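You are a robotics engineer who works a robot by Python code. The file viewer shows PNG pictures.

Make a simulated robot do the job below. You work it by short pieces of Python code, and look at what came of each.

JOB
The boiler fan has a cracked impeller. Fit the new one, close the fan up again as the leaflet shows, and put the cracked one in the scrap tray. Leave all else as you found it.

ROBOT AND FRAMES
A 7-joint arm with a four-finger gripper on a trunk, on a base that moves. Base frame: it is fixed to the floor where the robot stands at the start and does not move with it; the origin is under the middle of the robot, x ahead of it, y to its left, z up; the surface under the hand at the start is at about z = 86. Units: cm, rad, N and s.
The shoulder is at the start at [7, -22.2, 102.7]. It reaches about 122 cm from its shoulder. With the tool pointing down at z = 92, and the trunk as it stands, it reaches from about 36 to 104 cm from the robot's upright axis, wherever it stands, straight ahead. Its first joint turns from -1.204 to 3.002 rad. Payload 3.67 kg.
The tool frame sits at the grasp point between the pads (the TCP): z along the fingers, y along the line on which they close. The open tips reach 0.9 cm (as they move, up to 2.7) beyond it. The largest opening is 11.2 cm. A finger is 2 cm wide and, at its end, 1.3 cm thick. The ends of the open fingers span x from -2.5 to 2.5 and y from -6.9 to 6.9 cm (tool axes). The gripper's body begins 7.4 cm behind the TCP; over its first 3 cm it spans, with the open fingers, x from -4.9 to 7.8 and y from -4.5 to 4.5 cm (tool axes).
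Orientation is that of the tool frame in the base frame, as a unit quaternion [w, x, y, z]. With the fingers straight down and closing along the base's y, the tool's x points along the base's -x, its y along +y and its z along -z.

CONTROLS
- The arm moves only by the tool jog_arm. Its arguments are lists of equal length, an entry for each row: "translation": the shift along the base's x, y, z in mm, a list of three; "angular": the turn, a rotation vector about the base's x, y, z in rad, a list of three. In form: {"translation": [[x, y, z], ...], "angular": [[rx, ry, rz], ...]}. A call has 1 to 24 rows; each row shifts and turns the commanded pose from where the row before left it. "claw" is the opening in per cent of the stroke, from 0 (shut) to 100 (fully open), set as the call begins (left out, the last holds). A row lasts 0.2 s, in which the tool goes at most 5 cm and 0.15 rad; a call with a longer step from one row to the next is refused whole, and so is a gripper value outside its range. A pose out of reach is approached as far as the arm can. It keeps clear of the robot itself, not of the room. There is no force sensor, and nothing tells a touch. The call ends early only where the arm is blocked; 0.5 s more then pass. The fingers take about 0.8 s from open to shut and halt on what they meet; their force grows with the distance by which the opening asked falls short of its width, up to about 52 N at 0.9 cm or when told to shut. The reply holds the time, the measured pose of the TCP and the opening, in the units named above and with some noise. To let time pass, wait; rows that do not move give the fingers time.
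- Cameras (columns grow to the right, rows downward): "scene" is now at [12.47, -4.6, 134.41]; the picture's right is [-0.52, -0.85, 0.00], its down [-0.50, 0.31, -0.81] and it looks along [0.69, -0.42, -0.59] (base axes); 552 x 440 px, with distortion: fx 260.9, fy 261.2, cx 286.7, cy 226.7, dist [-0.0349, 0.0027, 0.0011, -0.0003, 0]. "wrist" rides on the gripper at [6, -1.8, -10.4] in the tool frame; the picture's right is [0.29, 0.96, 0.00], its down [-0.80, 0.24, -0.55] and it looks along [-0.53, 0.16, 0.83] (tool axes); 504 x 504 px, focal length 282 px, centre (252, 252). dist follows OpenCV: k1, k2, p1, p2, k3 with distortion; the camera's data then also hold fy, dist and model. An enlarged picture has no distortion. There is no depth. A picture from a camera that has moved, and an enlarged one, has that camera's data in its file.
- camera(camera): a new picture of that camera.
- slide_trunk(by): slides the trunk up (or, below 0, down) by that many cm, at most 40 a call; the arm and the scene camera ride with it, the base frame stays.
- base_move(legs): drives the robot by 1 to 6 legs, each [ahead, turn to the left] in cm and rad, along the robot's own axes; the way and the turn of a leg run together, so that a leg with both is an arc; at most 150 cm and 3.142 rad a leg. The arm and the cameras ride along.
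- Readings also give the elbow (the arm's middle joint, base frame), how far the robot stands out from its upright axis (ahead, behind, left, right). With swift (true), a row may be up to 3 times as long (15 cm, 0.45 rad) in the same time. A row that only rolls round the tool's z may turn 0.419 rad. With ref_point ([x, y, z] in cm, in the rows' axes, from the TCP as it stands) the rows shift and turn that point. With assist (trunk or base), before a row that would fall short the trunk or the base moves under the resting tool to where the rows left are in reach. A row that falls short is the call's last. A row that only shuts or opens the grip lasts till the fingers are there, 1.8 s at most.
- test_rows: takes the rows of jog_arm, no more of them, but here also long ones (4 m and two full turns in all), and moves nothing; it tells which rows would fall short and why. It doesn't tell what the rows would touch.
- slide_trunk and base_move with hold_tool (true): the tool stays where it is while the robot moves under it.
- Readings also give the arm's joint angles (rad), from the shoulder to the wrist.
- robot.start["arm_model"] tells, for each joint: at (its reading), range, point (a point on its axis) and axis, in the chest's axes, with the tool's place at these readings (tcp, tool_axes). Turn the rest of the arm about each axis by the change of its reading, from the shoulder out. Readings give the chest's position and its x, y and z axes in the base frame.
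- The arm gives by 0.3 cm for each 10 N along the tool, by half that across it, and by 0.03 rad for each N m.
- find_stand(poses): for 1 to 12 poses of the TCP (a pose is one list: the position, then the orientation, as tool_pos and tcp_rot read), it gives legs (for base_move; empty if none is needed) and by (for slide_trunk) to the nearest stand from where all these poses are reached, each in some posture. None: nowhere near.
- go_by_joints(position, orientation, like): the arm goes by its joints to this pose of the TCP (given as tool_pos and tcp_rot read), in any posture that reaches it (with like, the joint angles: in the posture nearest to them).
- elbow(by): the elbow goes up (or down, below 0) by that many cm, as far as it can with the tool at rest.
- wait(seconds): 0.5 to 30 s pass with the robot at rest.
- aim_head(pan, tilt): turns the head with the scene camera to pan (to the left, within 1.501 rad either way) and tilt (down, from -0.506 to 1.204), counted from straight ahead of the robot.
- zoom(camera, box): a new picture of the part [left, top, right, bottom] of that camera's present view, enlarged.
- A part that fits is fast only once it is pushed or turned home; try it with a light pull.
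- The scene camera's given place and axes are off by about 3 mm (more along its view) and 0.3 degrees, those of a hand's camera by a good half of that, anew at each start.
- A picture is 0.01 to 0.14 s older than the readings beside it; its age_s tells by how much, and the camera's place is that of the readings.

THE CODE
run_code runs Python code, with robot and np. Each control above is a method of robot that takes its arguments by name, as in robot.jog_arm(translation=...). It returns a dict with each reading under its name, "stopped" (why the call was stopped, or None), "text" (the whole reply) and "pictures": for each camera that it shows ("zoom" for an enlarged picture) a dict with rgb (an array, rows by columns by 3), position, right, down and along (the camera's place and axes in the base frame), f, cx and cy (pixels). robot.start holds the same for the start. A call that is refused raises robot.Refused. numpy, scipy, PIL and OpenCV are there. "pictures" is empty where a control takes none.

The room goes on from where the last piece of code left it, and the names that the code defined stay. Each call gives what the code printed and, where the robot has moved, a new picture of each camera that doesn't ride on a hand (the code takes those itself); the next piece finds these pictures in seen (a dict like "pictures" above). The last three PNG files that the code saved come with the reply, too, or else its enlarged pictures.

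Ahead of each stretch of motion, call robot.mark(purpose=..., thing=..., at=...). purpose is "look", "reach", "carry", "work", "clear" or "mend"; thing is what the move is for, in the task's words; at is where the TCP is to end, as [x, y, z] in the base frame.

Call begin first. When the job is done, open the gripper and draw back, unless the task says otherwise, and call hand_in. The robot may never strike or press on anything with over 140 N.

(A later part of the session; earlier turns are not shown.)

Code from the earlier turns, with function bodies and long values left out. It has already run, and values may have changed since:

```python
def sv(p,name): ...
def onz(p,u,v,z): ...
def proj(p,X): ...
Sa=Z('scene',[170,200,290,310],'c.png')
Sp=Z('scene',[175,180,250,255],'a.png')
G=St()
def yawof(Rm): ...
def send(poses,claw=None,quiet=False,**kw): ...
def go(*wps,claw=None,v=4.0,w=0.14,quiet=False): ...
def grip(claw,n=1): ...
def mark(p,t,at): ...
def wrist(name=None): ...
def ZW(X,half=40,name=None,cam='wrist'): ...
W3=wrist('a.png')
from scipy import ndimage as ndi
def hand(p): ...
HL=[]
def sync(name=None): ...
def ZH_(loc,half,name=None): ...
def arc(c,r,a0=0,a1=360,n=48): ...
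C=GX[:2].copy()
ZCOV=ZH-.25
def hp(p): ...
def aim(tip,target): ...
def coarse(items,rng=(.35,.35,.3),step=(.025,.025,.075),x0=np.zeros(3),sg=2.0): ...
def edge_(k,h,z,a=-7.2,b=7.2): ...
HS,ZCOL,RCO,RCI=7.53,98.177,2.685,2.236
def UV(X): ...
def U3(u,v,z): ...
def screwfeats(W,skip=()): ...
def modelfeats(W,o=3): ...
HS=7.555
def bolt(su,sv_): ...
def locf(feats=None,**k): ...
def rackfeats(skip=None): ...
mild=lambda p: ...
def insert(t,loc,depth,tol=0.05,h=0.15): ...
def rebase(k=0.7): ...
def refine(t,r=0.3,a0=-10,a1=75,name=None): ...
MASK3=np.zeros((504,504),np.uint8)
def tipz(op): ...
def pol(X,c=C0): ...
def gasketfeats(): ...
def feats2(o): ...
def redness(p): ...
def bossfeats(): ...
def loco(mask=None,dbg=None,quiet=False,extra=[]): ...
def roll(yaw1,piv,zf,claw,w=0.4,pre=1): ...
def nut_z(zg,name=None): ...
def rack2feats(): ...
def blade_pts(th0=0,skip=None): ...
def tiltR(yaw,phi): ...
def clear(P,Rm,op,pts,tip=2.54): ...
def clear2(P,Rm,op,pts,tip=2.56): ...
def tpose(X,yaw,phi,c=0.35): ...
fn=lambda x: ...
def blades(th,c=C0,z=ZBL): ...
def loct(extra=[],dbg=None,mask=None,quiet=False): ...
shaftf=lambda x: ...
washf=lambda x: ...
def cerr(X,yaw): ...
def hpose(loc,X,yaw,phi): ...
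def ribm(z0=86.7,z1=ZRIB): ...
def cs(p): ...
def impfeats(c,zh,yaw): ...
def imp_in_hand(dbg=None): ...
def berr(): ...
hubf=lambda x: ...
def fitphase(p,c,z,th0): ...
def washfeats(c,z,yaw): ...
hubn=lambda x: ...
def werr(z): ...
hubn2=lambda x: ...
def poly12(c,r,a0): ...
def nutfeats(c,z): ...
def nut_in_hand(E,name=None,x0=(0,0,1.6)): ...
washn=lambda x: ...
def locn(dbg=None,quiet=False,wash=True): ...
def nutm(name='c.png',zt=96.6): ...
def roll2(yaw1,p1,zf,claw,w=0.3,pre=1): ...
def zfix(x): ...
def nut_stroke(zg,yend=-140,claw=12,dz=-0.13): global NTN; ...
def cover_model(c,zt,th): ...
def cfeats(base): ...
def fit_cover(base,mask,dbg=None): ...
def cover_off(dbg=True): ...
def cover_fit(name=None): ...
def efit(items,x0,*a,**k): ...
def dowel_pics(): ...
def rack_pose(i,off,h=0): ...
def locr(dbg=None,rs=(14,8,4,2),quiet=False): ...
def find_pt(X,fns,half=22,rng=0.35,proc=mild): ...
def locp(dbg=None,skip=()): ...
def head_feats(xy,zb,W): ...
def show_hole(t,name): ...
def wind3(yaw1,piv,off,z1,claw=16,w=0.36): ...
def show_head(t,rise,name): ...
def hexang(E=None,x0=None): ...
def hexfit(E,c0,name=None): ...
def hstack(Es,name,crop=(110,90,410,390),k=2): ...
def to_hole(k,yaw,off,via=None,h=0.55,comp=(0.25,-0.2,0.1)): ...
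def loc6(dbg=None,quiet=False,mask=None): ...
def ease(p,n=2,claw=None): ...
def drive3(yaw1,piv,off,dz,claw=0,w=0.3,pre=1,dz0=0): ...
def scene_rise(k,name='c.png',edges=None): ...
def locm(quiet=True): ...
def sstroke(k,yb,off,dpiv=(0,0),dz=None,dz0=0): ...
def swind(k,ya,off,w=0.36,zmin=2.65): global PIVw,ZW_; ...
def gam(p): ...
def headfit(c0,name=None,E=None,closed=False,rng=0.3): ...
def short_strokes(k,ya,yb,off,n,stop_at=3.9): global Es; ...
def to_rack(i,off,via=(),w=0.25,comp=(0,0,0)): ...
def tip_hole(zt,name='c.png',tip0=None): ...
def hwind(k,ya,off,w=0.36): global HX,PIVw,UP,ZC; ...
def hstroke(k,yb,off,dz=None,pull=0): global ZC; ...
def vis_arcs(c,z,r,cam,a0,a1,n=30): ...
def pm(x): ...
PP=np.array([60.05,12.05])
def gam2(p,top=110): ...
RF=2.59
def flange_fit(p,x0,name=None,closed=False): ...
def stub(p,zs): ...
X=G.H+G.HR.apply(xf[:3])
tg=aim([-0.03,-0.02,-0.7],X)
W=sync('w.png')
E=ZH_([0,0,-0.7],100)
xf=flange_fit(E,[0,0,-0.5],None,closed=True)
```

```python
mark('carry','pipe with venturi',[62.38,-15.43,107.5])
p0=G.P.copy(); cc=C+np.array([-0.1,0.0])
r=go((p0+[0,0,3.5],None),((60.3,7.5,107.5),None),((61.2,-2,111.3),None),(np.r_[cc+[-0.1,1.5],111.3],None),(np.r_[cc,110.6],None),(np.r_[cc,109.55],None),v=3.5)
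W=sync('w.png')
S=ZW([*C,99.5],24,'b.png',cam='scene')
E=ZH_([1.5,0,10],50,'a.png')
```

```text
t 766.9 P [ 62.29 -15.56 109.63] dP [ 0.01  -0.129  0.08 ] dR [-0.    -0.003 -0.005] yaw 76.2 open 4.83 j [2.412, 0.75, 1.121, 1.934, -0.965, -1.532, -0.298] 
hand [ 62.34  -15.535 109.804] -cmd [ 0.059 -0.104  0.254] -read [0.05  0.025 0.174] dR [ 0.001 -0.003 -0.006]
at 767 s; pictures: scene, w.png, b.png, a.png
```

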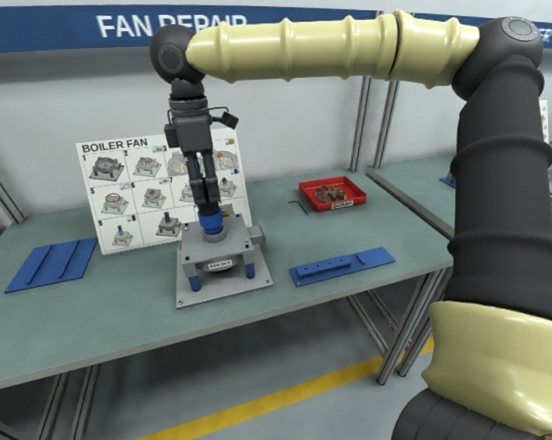

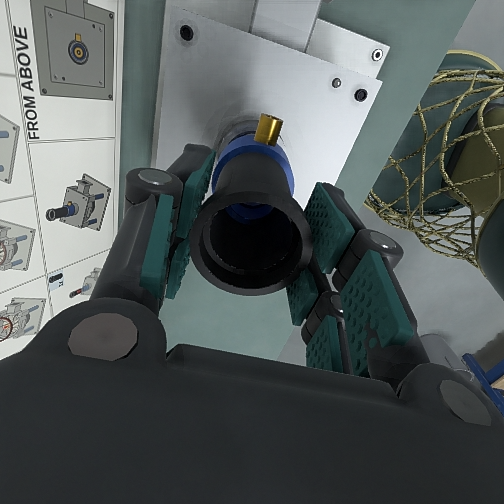

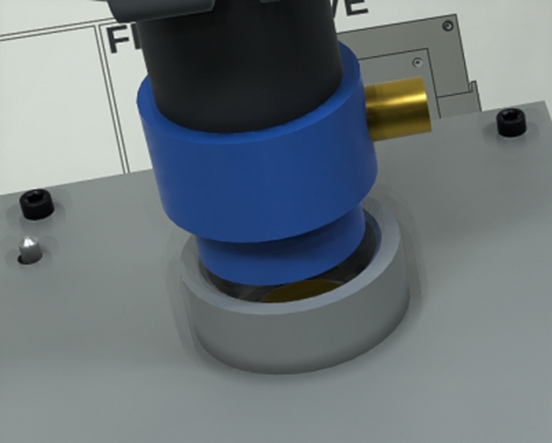

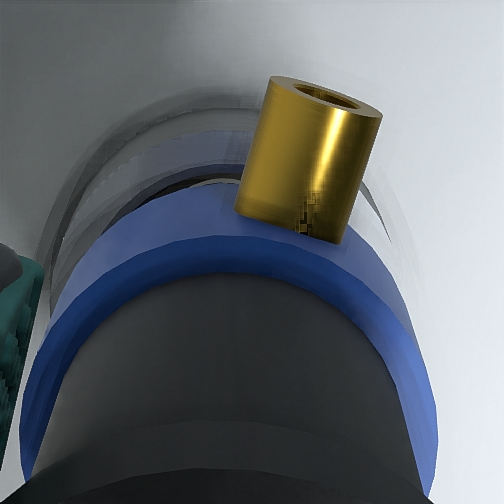

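```python
def vent_fit(z0,dbg=True,spig=True):
    loc6(mask=MASK3); P,Rt=hand(wrist())
    E=hp(ZH_([1.5,0,10],50)); S=cs(ZW([*C,99.5],24,None,cam='scene')); cam=S['position']; H,HR=G.H.copy(),G.HR
    sh=lambda x:x[5]*np.array(S['right'])+x[6]*np.array(S['down'])
    def fs(x):
        c=x[:2]; L=[vis_arcs(c,x[2],x[3],cam,-80,80,40),vis_arcs(c,x[2]+x[7],2.2,cam,-75,75,40),vis_arcs(C,ZCOL,RCO,cam,-85,85,40),vis_arcs(C,ZCOV,RCO,cam,-70,70,40)]
        if spig: L+=[vis_arcs(c,x[2]-x[4],2.0,cam,-75,75,40)]
        return [(X+sh(x),0) for X in L]
    def fw(x):
        c=HR.inv().apply(np.r_[x[:2],x[2]]-H); return [(arc(c,x[3],-70,-20,24),0),(arc(c,x[3],22,50,16),0),(arc(c-[0,0,x[7]],x[3],-60,50,30),0)]
    x0=np.array([*C,z0,2.65,1.6,0,0,3.0])
    t=coarse([(S,lambda t:fs(x0+np.r_[t,0,0,0,0,0])),(E,lambda t:fw(x0+np.r_[t,0,0,0,0,0]))],(.3,.3,.3),(.04,.04,.05))
    x,e,n=efit([(S,fs),(E,fw)],x0+np.r_[t,0,0,0,0,0],rs=(8,5,3,2),dbg=['b.png','a.png'] if dbg else None,minG=0.8,prior=lambda x:[(x[4]-1.6)/.1,x[5]/.2,x[6]/.2])
    print('venturi',x,round(e,2),n,'off',x[:2]-C,'shoulder above collar %.2f'%(x[2]-ZCOL)); return x
xv=vent_fit(100.4)
```

```text
loc6 [ 0.005  0.103 -0.072  0.001  0.014  0.021] 0.35 253 hand [ 62.345 -15.433 109.732] -cmd [ 0.065 -0.001  0.182]
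venturi [ 62.29  -15.246 100.453   2.577   1.742   0.029  -0.009   2.857] 0.28 260 off [-0.09   0.185] shoulder above collar 2.28
at 767 s; pictures: b.png, a.png
```

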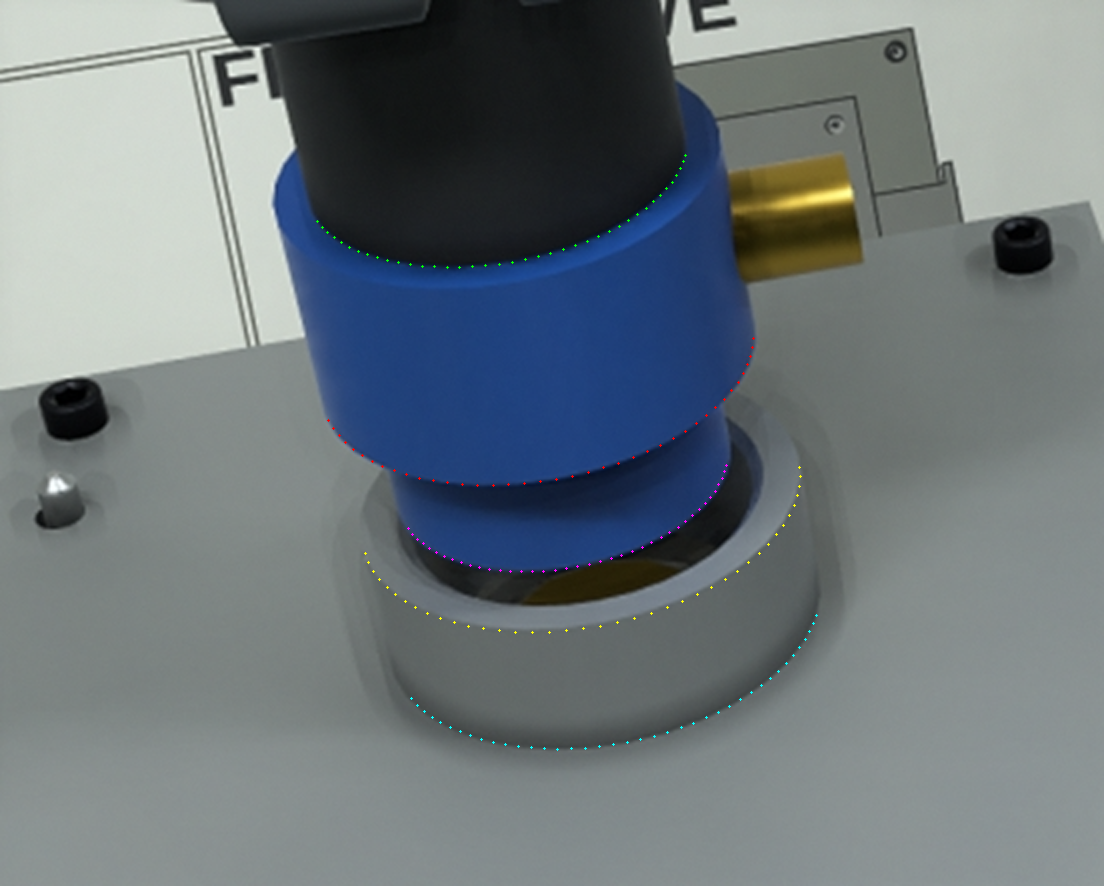

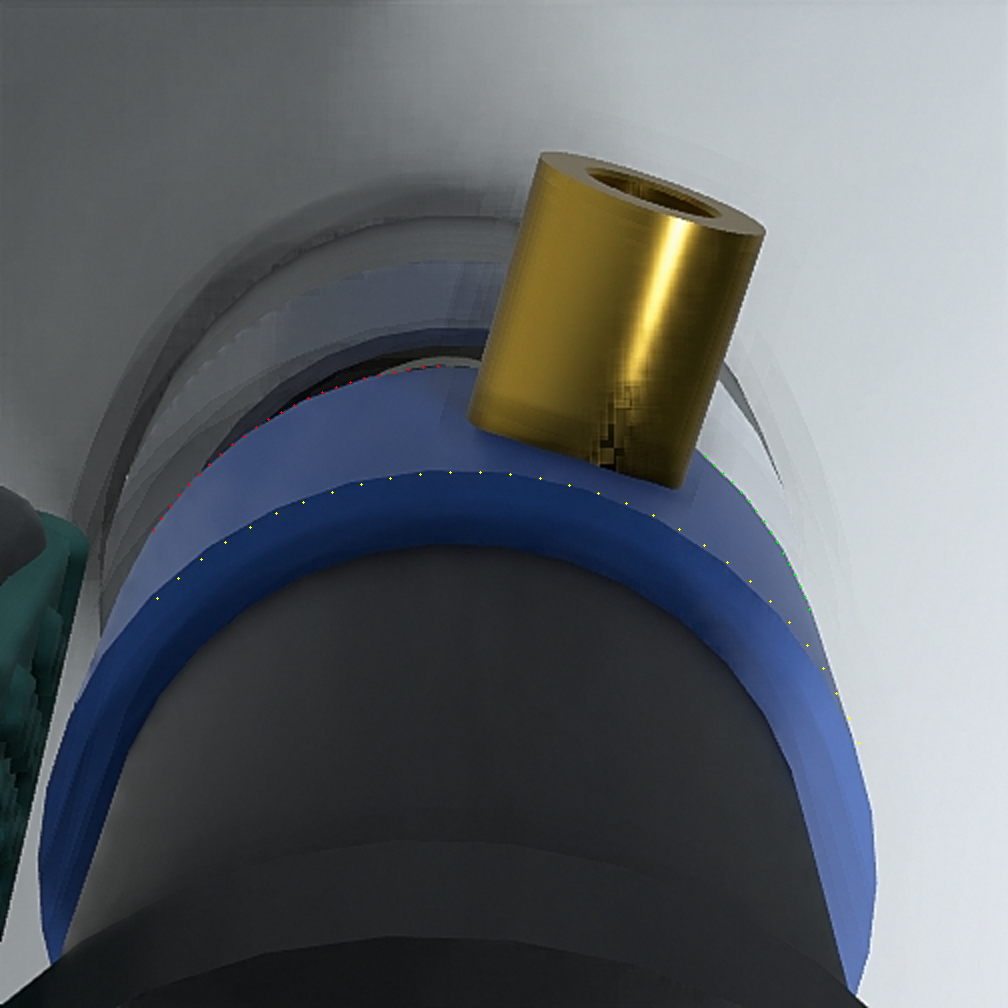

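```python
p=G.P+np.r_[C-xv[:2],0]
r=send([(p+[0,0,-0.1],G.R),(p+[0,0,-0.35],G.R),(p+[0,0,-0.7],G.R),(p+[0,0,-1.1],G.R)])
xv=vent_fit(99.35,spig=False)
```

```text
t 768.2 P [ 62.48 -15.76 108.78] dP [ 0.109 -0.144  0.33 ] dR [ 0.001 -0.002 -0.005] yaw 76.2 open 4.83 j [2.393, 0.759, 1.124, 1.943, -0.983, -1.524, -0.293] 
loc6 [-0.006  0.098  0.039 -0.002 -0.005  0.028] 0.26 252 hand [ 62.495 -15.652 108.717] -cmd [ 0.124 -0.036  0.267]
venturi [ 62.431 -15.458  99.424   2.578   1.6     0.044  -0.01    2.863] 0.28 219 off [ 0.05  -0.026] shoulder above collar 1.25
at 768 s; pictures: scene, b.png, a.png
```

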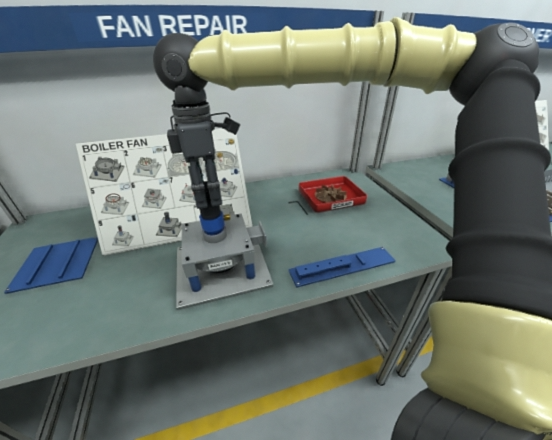

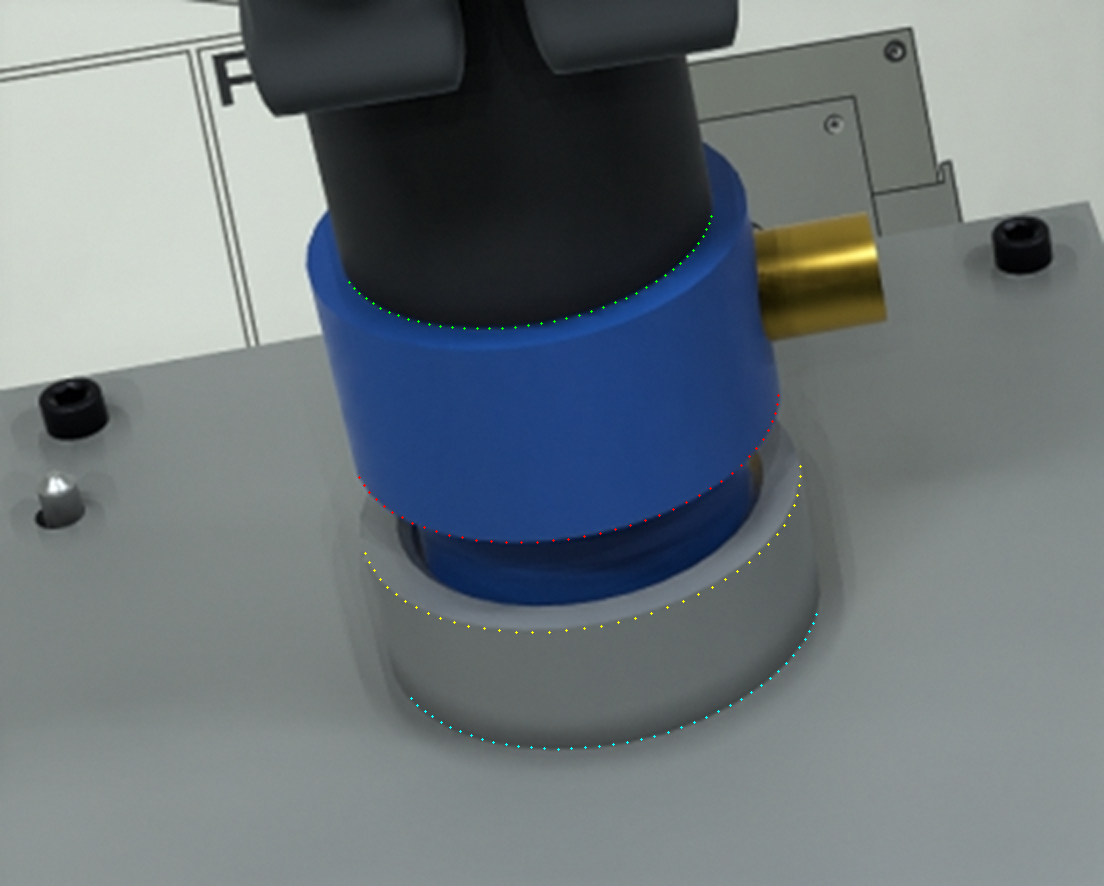

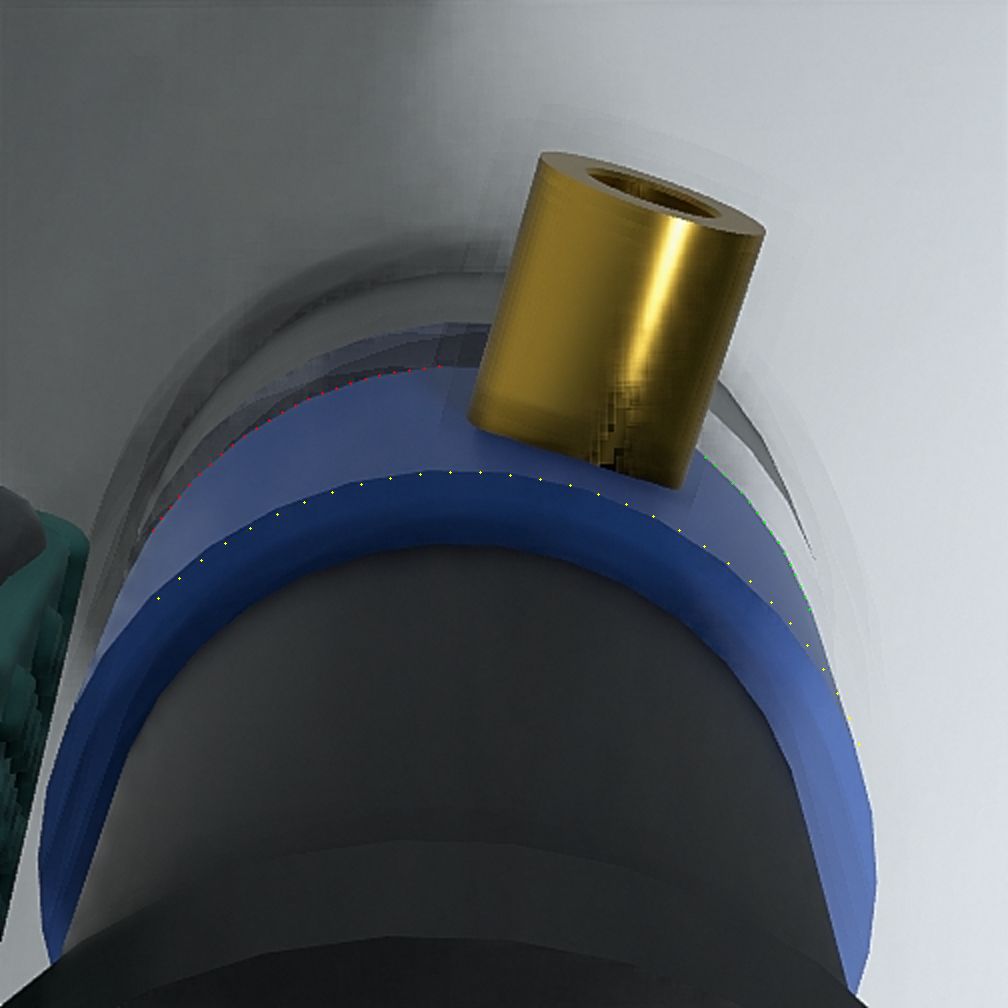

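```python
mark('work','pipe with venturi',[62.4,-15.6,107.45])
p=G.P+[-0.04,0.03,0]; PZ0=G.P[2]-1.25
r=send([(p+[0,0,-d],G.R) for d in (0.3,0.7,1.1,1.45,1.75,2.0)])
xv=vent_fit(98.2,spig=False)
E=ZH_([0,0,-0.7],100); xf=flange_fit(E,[-0.17,0,-0.55],None,closed=True); print(G.H+G.HR.apply(xf[:3]))
```

```text
t 769.6 P [ 62.32 -15.69 107.64] dP [-0.011 -0.104  1.19 ] dR [ 0.001 -0.012 -0.005] yaw 76.2 open 4.83 j [2.391, 0.763, 1.11, 1.965, -1.002, -1.497, -0.283] 
loc6 [-0.238  0.085 -0.216 -0.031 -0.005 -0.009] 0.45 231 hand [ 62.21  -15.525 107.338] -cmd [-0.121  0.062  0.888]
venturi [ 62.298 -15.377  98.303   2.604   1.6    -0.045   0.027   2.813] 0.24 188 off [-0.083  0.054] shoulder above collar 0.13
flange [-0.176 -0.008 -0.528  2.132] 0.31 127
[ 62.253 -15.355 107.867]
at 770 s; pictures: scene, b.png, a.png
```

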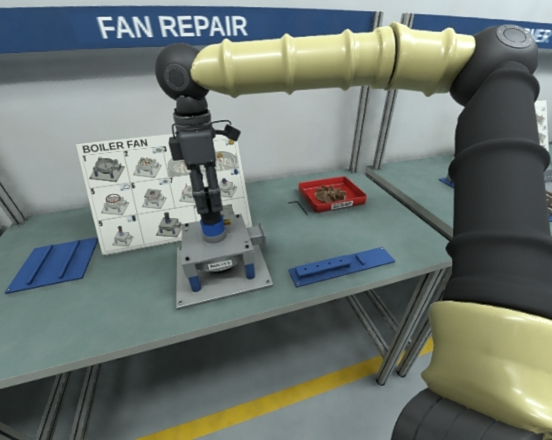

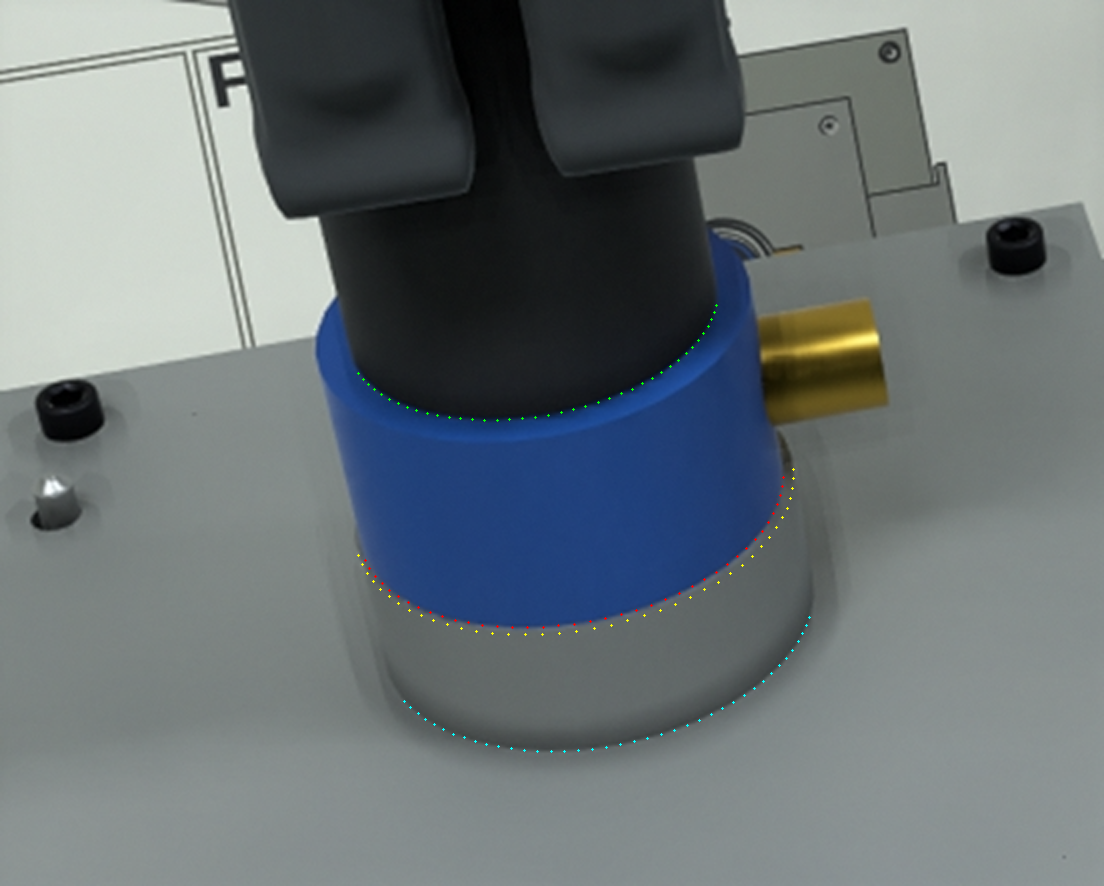

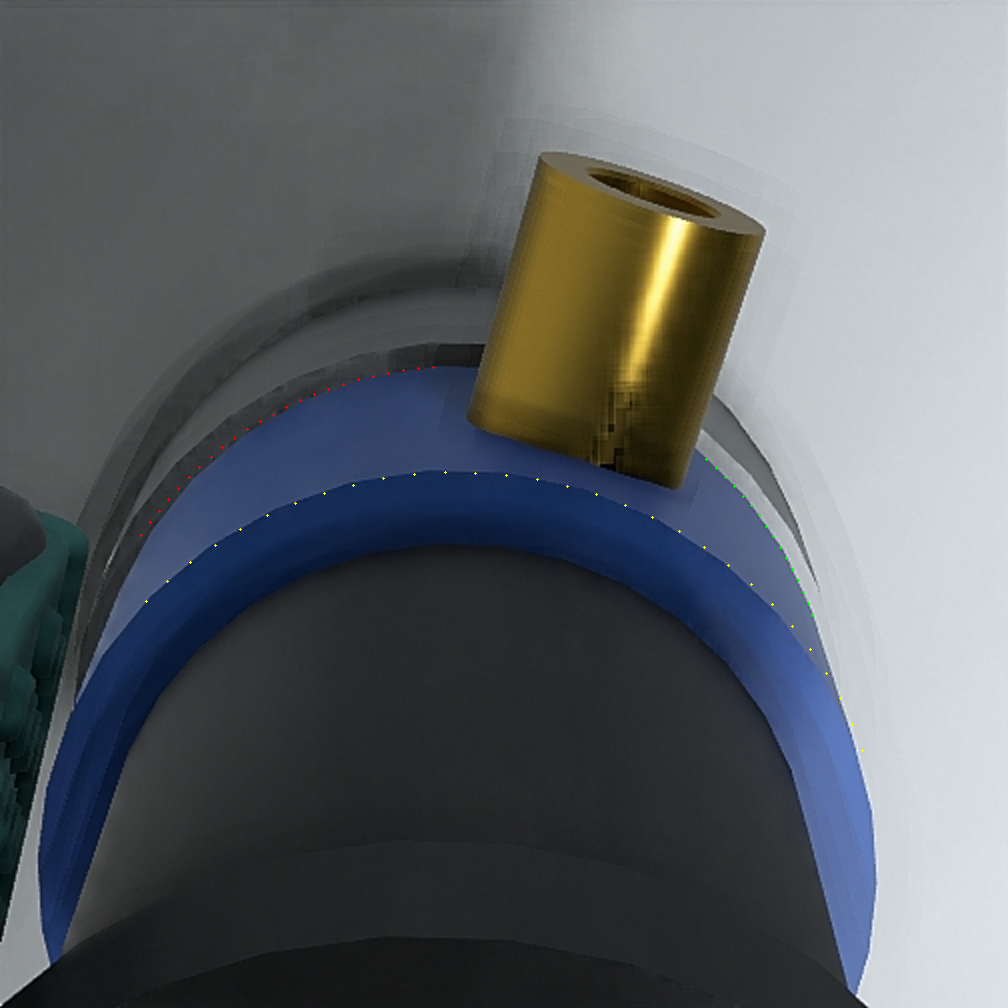

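```python
def seat_fit(S,name=None):
    S=cs(S); cam=S['position']
    sh=lambda x:x[2]*np.array(S['right'])+x[3]*np.array(S['down'])
    def fs(x):
        c=C+x[4]*np.array([0.2,0.98])
        L=[vis_arcs(c,x[0],2.58,cam,-70,70,40),vis_arcs(c,x[1],2.2,cam,-70,70,40),vis_arcs(C,ZCOV,RCO,cam,-70,70,40)]+[edge_('B',HS,ZCOV,-7.3,-5.5),edge_('B',HS,ZCOV,3.5,7.3)]
        return [(X+sh(x),0) for X in L]
    x,e,n=efit([(S,fs)],[98.2,101.05,0.02,0.02,0.02],rs=(6,4,3,2),minG=0.8,dbg=[name]); print(x,round(e,2),n); return x
box=proj(cs(ZW([*C,99.5],24,None,cam='scene')),[*C,99.5])
seat_fit(Sp,'a.png'); seat_fit(Sa)
for i in range(2): S=ZW([*C,100.5],33,None,cam='scene'); seat_fit(S,'b.png')
```

```text
[ 98.217 101.064  -0.006  -0.019   0.001] 0.26 209
[ 98.224 101.079  -0.015  -0.024  -0.01 ] 0.25 216
[ 98.189 101.036  -0.033   0.001   0.042] 0.25 214
[ 98.189 101.038  -0.033   0.001   0.041] 0.25 214
at 770 s; pictures: a.png, b.png
```

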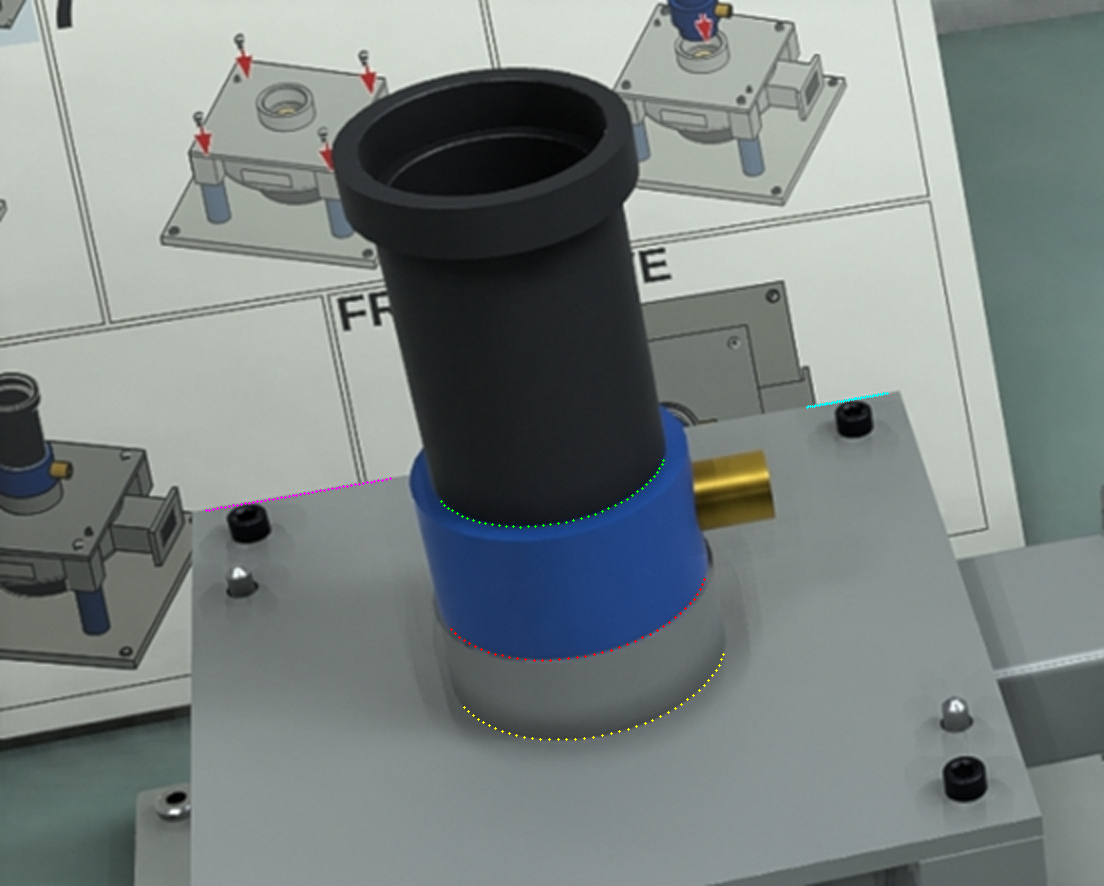

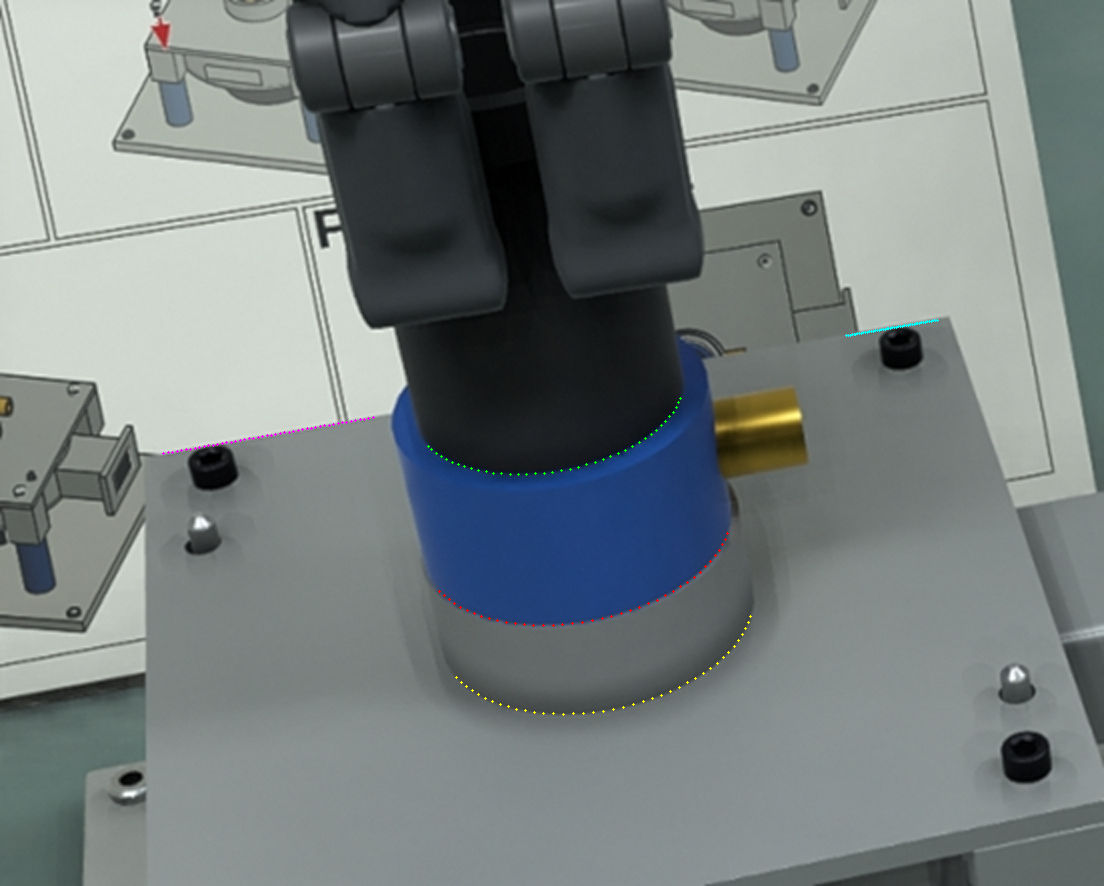

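```python
for s in G.log[:10]: print(s.split('\n')[:4])
for h in HL[:8]: print(h[0],h[2],h[3])
print(G.P,PZ0)
```

```text
['t: 2.7', 'tool_pos: [62.37, -15.38, 114.74]', 'tcp_rot: [0.0, -0.619, 0.785, -0.001]', 'opening: 8.41']
['t: 4.0', 'tool_pos: [62.29, -15.63, 107.37]', 'tcp_rot: [-0.001, -0.619, 0.786, -0.001]', 'opening: 8.41']
['t: 5.3', 'tool_pos: [62.29, -15.65, 107.38]', 'tcp_rot: [-0.001, -0.619, 0.786, 0.0]', 'opening: 4.83']
['t: 7.0', 'tool_pos: [62.43, -15.72, 111.49]', 'tcp_rot: [-0.001, -0.619, 0.786, 0.0]', 'opening: 4.83']
['t: 9.9', 'tool_pos: [59.93, 11.96, 97.06]', 'tcp_rot: [-0.001, -0.619, 0.786, 0.0]', 'opening: 4.83']
['t: 10.3', 'tool_pos: [59.94, 11.94, 97.01]', 'tcp_rot: [0.0, -0.619, 0.786, -0.001]', 'opening: 4.83']
['t: 12.1', 'tool_pos: [60.04, 11.98, 103.41]', 'tcp_rot: [0.0, -0.619, 0.786, -0.001]', 'opening: 7.35']
['t: 17.4', 'tool_pos: [57.19, -9.37, 101.6]', 'tcp_rot: [0.0, 0.792, 0.61, -0.002]', 'opening: 2.21']
['t: 18.5', 'tool_pos: [57.14, -9.21, 99.09]', 'tcp_rot: [0.0, 0.793, 0.61, 0.0]', 'opening: 2.21']
['t: 19.0', 'tool_pos: [57.36, -9.22, 98.97]', 'tcp_rot: [0.0, 0.793, 0.61, 0.001]', 'opening: 0.84']
[ 57.332  -9.221 101.599] [ 57.19  -9.37 101.6 ] [ 57.152  -9.289 101.6  ]
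[57.185 -9.309 99.004] [57.14 -9.21 99.09] [57.285 -9.17  98.971]
[59.173 -8.307 98.862] [59.04 -8.08 98.96] [59.094 -8.174 98.971]
[56.318 -8.705 98.898] [56.35 -8.57 99.  ] [56.413 -8.472 99.041]
[56.33  -8.63  99.031] [56.35 -8.56 99.01] [56.413 -8.472 99.341]
[56.422 -8.876 98.859] [56.44 -8.85 99.03] [56.554 -8.683 99.001]
[56.434 -8.939 99.063] [56.48 -8.85 99.29] [56.554 -8.683 99.301]
[56.386 -8.824 99.042] [56.44 -8.83 99.15] [56.554 -8.683 99.411]
[ 62.331 -15.586 106.45 ] 107.2
at 770 s; pictures: none, as the robot has not moved
```

```python
p=G.P.copy()
r=send([(np.r_[p[:2],z],G.R) for z in (106.8,107.2,107.45,107.6)])
S=ZW([*C,100.5],33,'b.png',cam='scene'); seat_fit(S)
loc6(mask=MASK3); E=ZH_([0,0,-0.7],100); xf=flange_fit(E,[-0.17,0,-0.55],None,closed=True); print(G.H+G.HR.apply(xf[:3]))
```

```text
t 770.9 P [ 62.46 -15.68 107.97] dP [ 0.129 -0.094  0.37 ] dR [-0.    -0.003 -0.005] yaw 76.2 open 4.83 j [2.395, 0.757, 1.108, 1.955, -0.988, -1.508, -0.291] 
[ 98.399 101.134   0.     -0.006  -0.139] 0.46 193
loc6 [-0.048  0.105 -0.146  0.002  0.04   0.017] 0.32 252 hand [ 62.495 -15.644 107.831] -cmd [ 0.165 -0.058  0.231]
flange [-0.181 -0.008 -0.523  2.133] 0.45 127
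[ 62.546 -15.472 108.355]
at 771 s; pictures: scene, b.png
```

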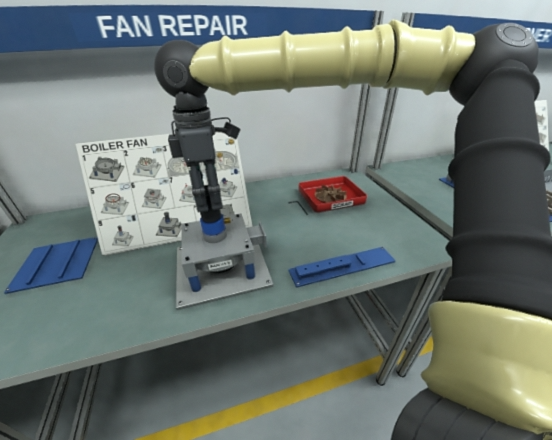

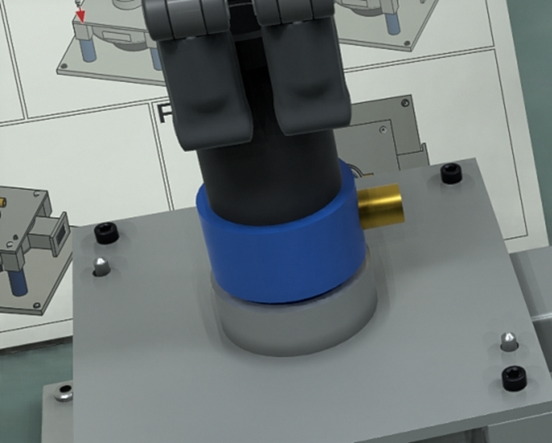

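```python
def seat_fit(S,name=None):
    S=cs(S); cam=S['position']
    sh=lambda x:x[2]*np.array(S['right'])+x[3]*np.array(S['down'])
    def fs(x):
        c=C+x[4]*np.array([0.2,0.98])
        L=[vis_arcs(c,x[0],2.58,cam,-70,70,40),vis_arcs(c,x[1],2.2,cam,-70,70,40),vis_arcs(C,ZCOV,RCO,cam,-70,70,40)]+[edge_('B',HS,ZCOV,-7.3,-5.5),edge_('B',HS,ZCOV,3.5,7.3)]
        return [(X+sh(x),0) for X in L]
    d=coarse([(S,lambda t:fs(np.array([98.2+t[0],101.05+t[0],0,0,0]))[:2])],(1.2,),(0.02,),x0=np.array([1.0]),sg=1.2)[0]
    x,e,n=efit([(S,fs)],[98.2+d,101.05+d,0.02,0.02,0.02],rs=(4,3,2),minG=0.8,dbg=[name]); print(x,round(e,2),n); return x
x=seat_fit(ZW([*C,100.5],33,None,cam='scene'),'b.png')
xv=vent_fit(98.55,dbg=False,spig=False)
```

```text
[ 98.588 101.445   0.001  -0.006  -0.012] 0.25 213
loc6 [-0.048  0.105 -0.146  0.003  0.041  0.018] 0.35 253 hand [ 62.496 -15.645 107.831] -cmd [ 0.165 -0.058  0.231]
venturi [ 62.423 -15.443  98.554   2.581   1.6     0.011  -0.006   2.86 ] 0.27 215 off [ 0.043 -0.012] shoulder above collar 0.38
at 771 s; pictures: b.png
```

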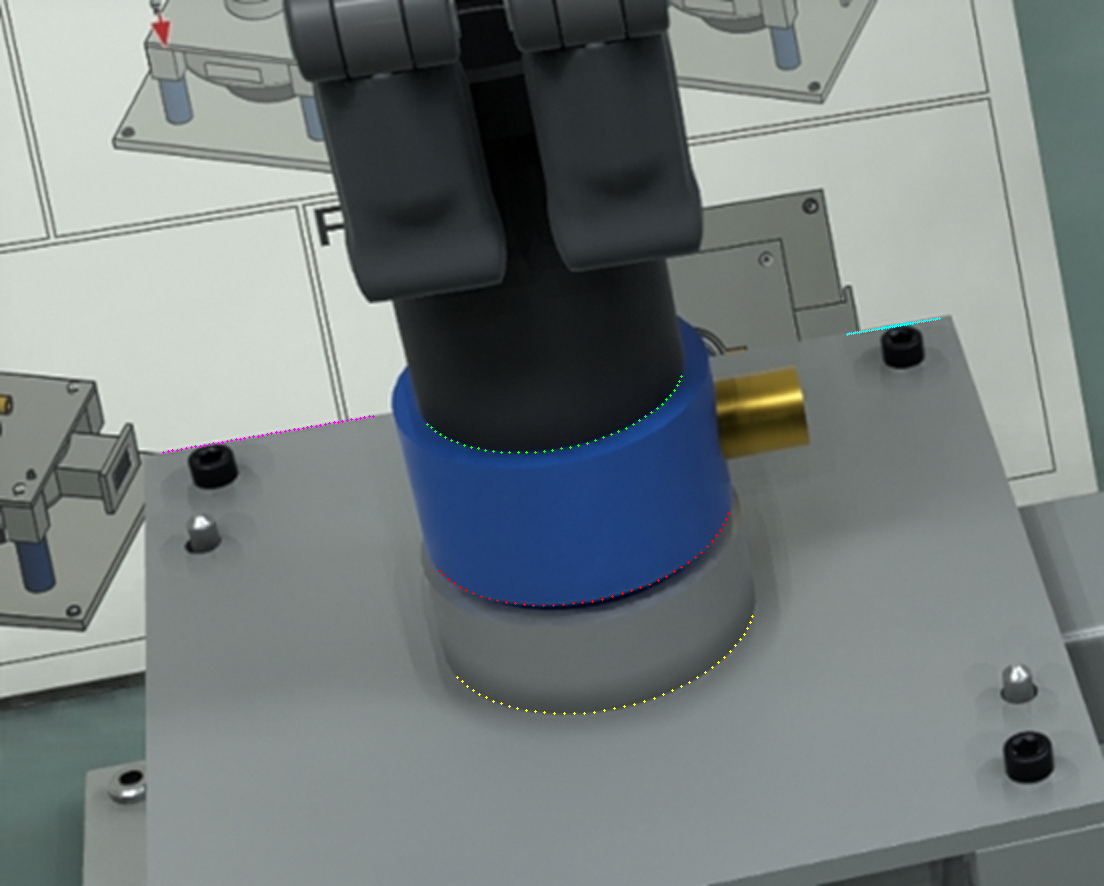

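```python
mark('mend','pipe with venturi',[62.45,-15.62,109.4])
p=G.P.copy(); ZN=107.22
r=send([(np.r_[p[:2],z],G.R) for z in (108.0,108.7,109.2)])
xv=vent_fit(100.15)
```

```text
t 771.7 P [ 62.51 -15.79 109.58] dP [ 0.179 -0.204  0.38 ] dR [-0.    -0.003 -0.005] yaw 76.2 open 4.83 j [2.403, 0.754, 1.127, 1.932, -0.972, -1.536, -0.298] 
loc6 [-0.077  0.003 -0.089 -0.004  0.023  0.008] 0.36 263 hand [ 62.504 -15.638 109.414] -cmd [ 0.174 -0.051  0.214]
venturi [ 62.452 -15.432 100.085   2.577   1.741  -0.033   0.003   2.862] 0.28 262 off [ 0.072 -0.001] shoulder above collar 1.91
at 772 s; pictures: scene, b.png, a.png
```

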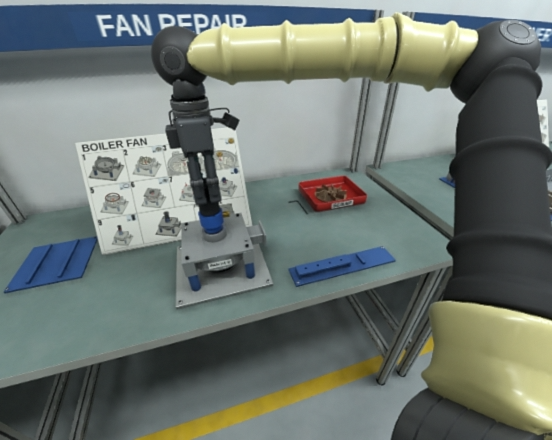

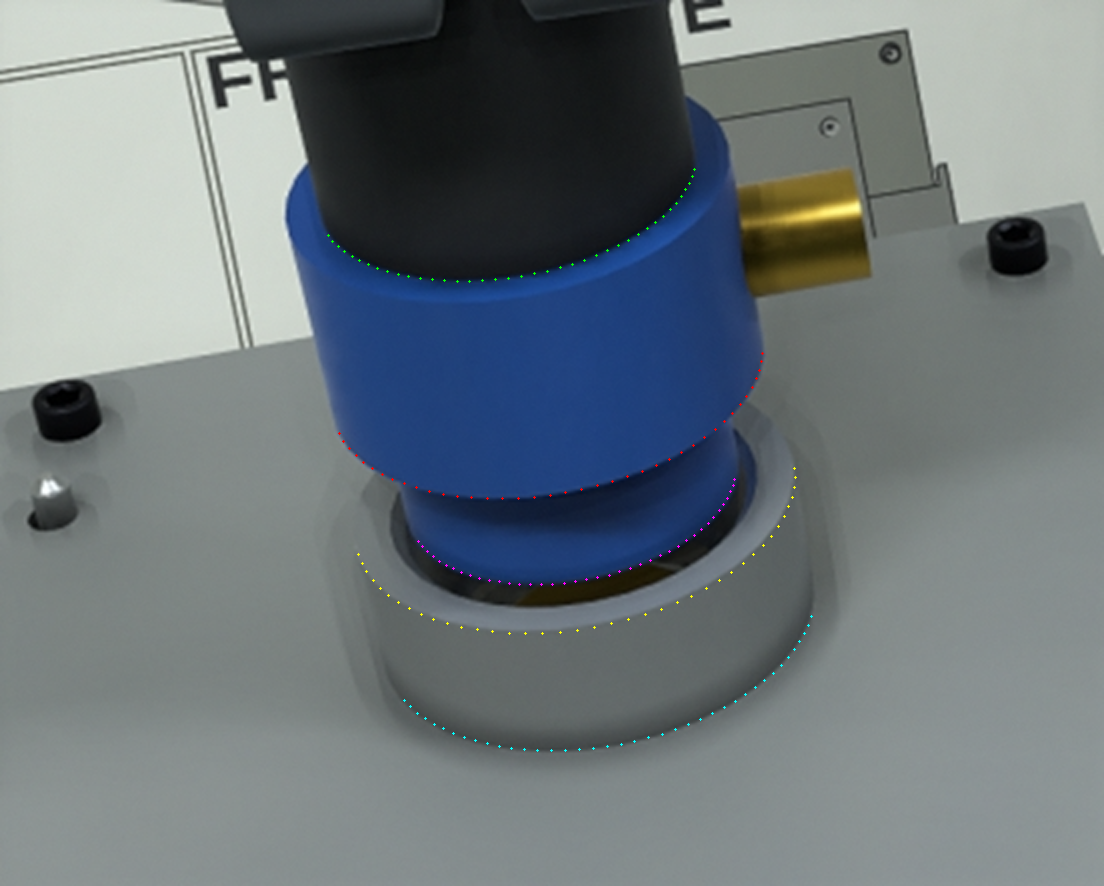

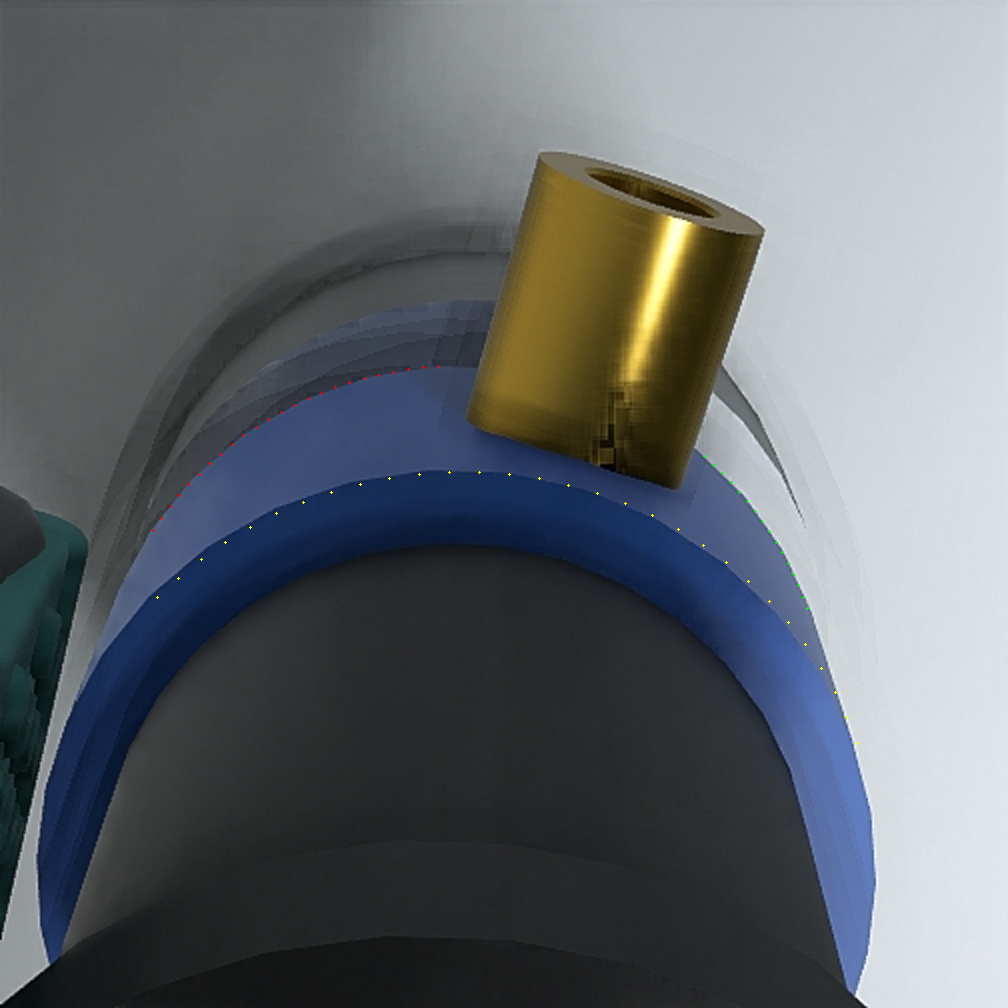

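```python
mark('work','pipe with venturi',[62.4,-15.6,107.45])
p=G.P.copy()-[0.03,0,0]
r=send([(np.r_[p[:2]+[dx,0],z],G.R) for z,dx in ((108.8,0),(108.1,0),(107.4,0),(106.9,0.04),(106.4,0.1),(106.02,0.15),(106.02,0.15))])
x=seat_fit(ZW([*C,100.5],33,'b.png',cam='scene'))
loc6(mask=MASK3); E=ZH_([0,0,-0.7],100); xf=flange_fit(E,[-0.17,0,-0.55],None,closed=True); print(G.H+G.HR.apply(xf[:3]))
```

```text
t 773.2 P [ 62.39 -15.81 107.6 ] dP [-0.061 -0.224  1.58 ] dR [ 0.003 -0.01  -0.007] yaw 76.1 open 4.83 j [2.395, 0.761, 1.105, 1.96, -0.997, -1.499, -0.288] 
[ 98.246 101.087  -0.009   0.     -0.075] 0.25 215
loc6 [-0.039  0.012 -0.151 -0.007 -0.009  0.008] 0.33 252 hand [ 62.327 -15.685 107.536] -cmd [-0.123 -0.098  1.516]
flange [-0.174 -0.009 -0.532  2.133] 0.42 126
[ 62.371 -15.519 108.069]
at 773 s; pictures: scene, b.png
```

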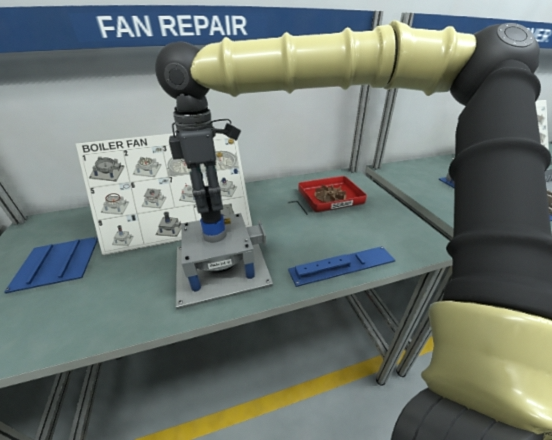

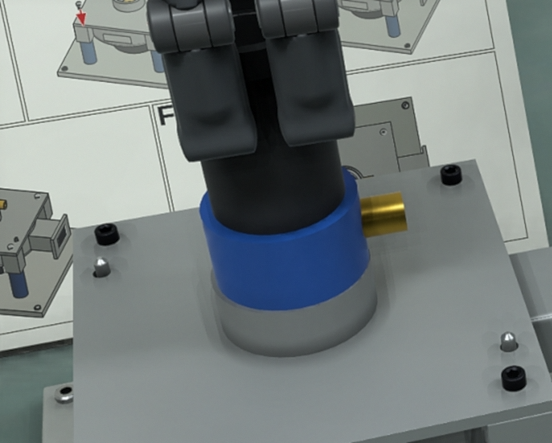

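```python
r=send([(np.r_[p[:2]+[dx,0.04],z],G.R) for z,dx in ((106.4,0.08),(106.85,0.0),(107.15,-0.04),(107.28,-0.05),(107.35,-0.05))])
x=seat_fit(ZW([*C,100.5],33,'b.png',cam='scene'))
loc6(mask=MASK3); E=ZH_([0,0,-0.7],100); xf=flange_fit(E,[-0.17,0,-0.55],None,closed=True); print(G.H+G.HR.apply(xf[:3]))
```

```text
t 774.7 P [ 62.32 -15.58 107.63] dP [ 0.069 -0.034  0.28 ] dR [-0.002 -0.004 -0.005] yaw 76.2 open 4.83 j [2.386, 0.761, 1.119, 1.96, -0.997, -1.51, -0.283] 
[ 98.168 101.121  -0.026  -0.013   0.037] 0.26 214
loc6 [-0.072 -0.003 -0.328 -0.06  -0.014 -0.019] 0.48 251 hand [ 62.182 -15.476 107.195] -cmd [-0.069  0.071 -0.155]
flange [-0.181 -0.009 -0.525  2.135] 0.42 127
[ 62.231 -15.299 107.72 ]
at 775 s; pictures: scene, b.png
```

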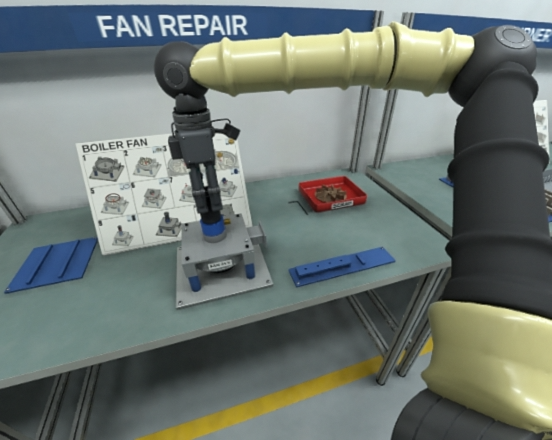

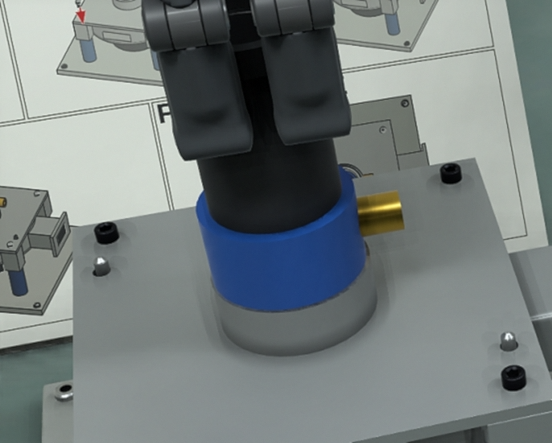

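```python
print(G.P,G.last['tool_pos'],G.last['t'])
S=ZW([*C,99.0],16,'a.png',cam='scene')
x=seat_fit(ZW([*C,100.5],33,None,cam='scene'),'b.png')
xv=vent_fit(98.25,dbg=False,spig=False)
```

```text
[ 62.251 -15.546 107.35 ] [62.32, -15.58, 107.63] 774.7
[ 98.167 101.121  -0.026  -0.013   0.036] 0.25 214
loc6 [-0.074 -0.008 -0.329 -0.05  -0.01  -0.006] 0.43 248 hand [ 62.18  -15.48  107.194] -cmd [-0.071  0.067 -0.156]
venturi [ 62.286 -15.378  98.346   2.675   1.6    -0.021   0.007   2.858] 0.24 169 off [-0.095  0.053] shoulder above collar 0.17
at 775 s; pictures: a.png, b.png
```

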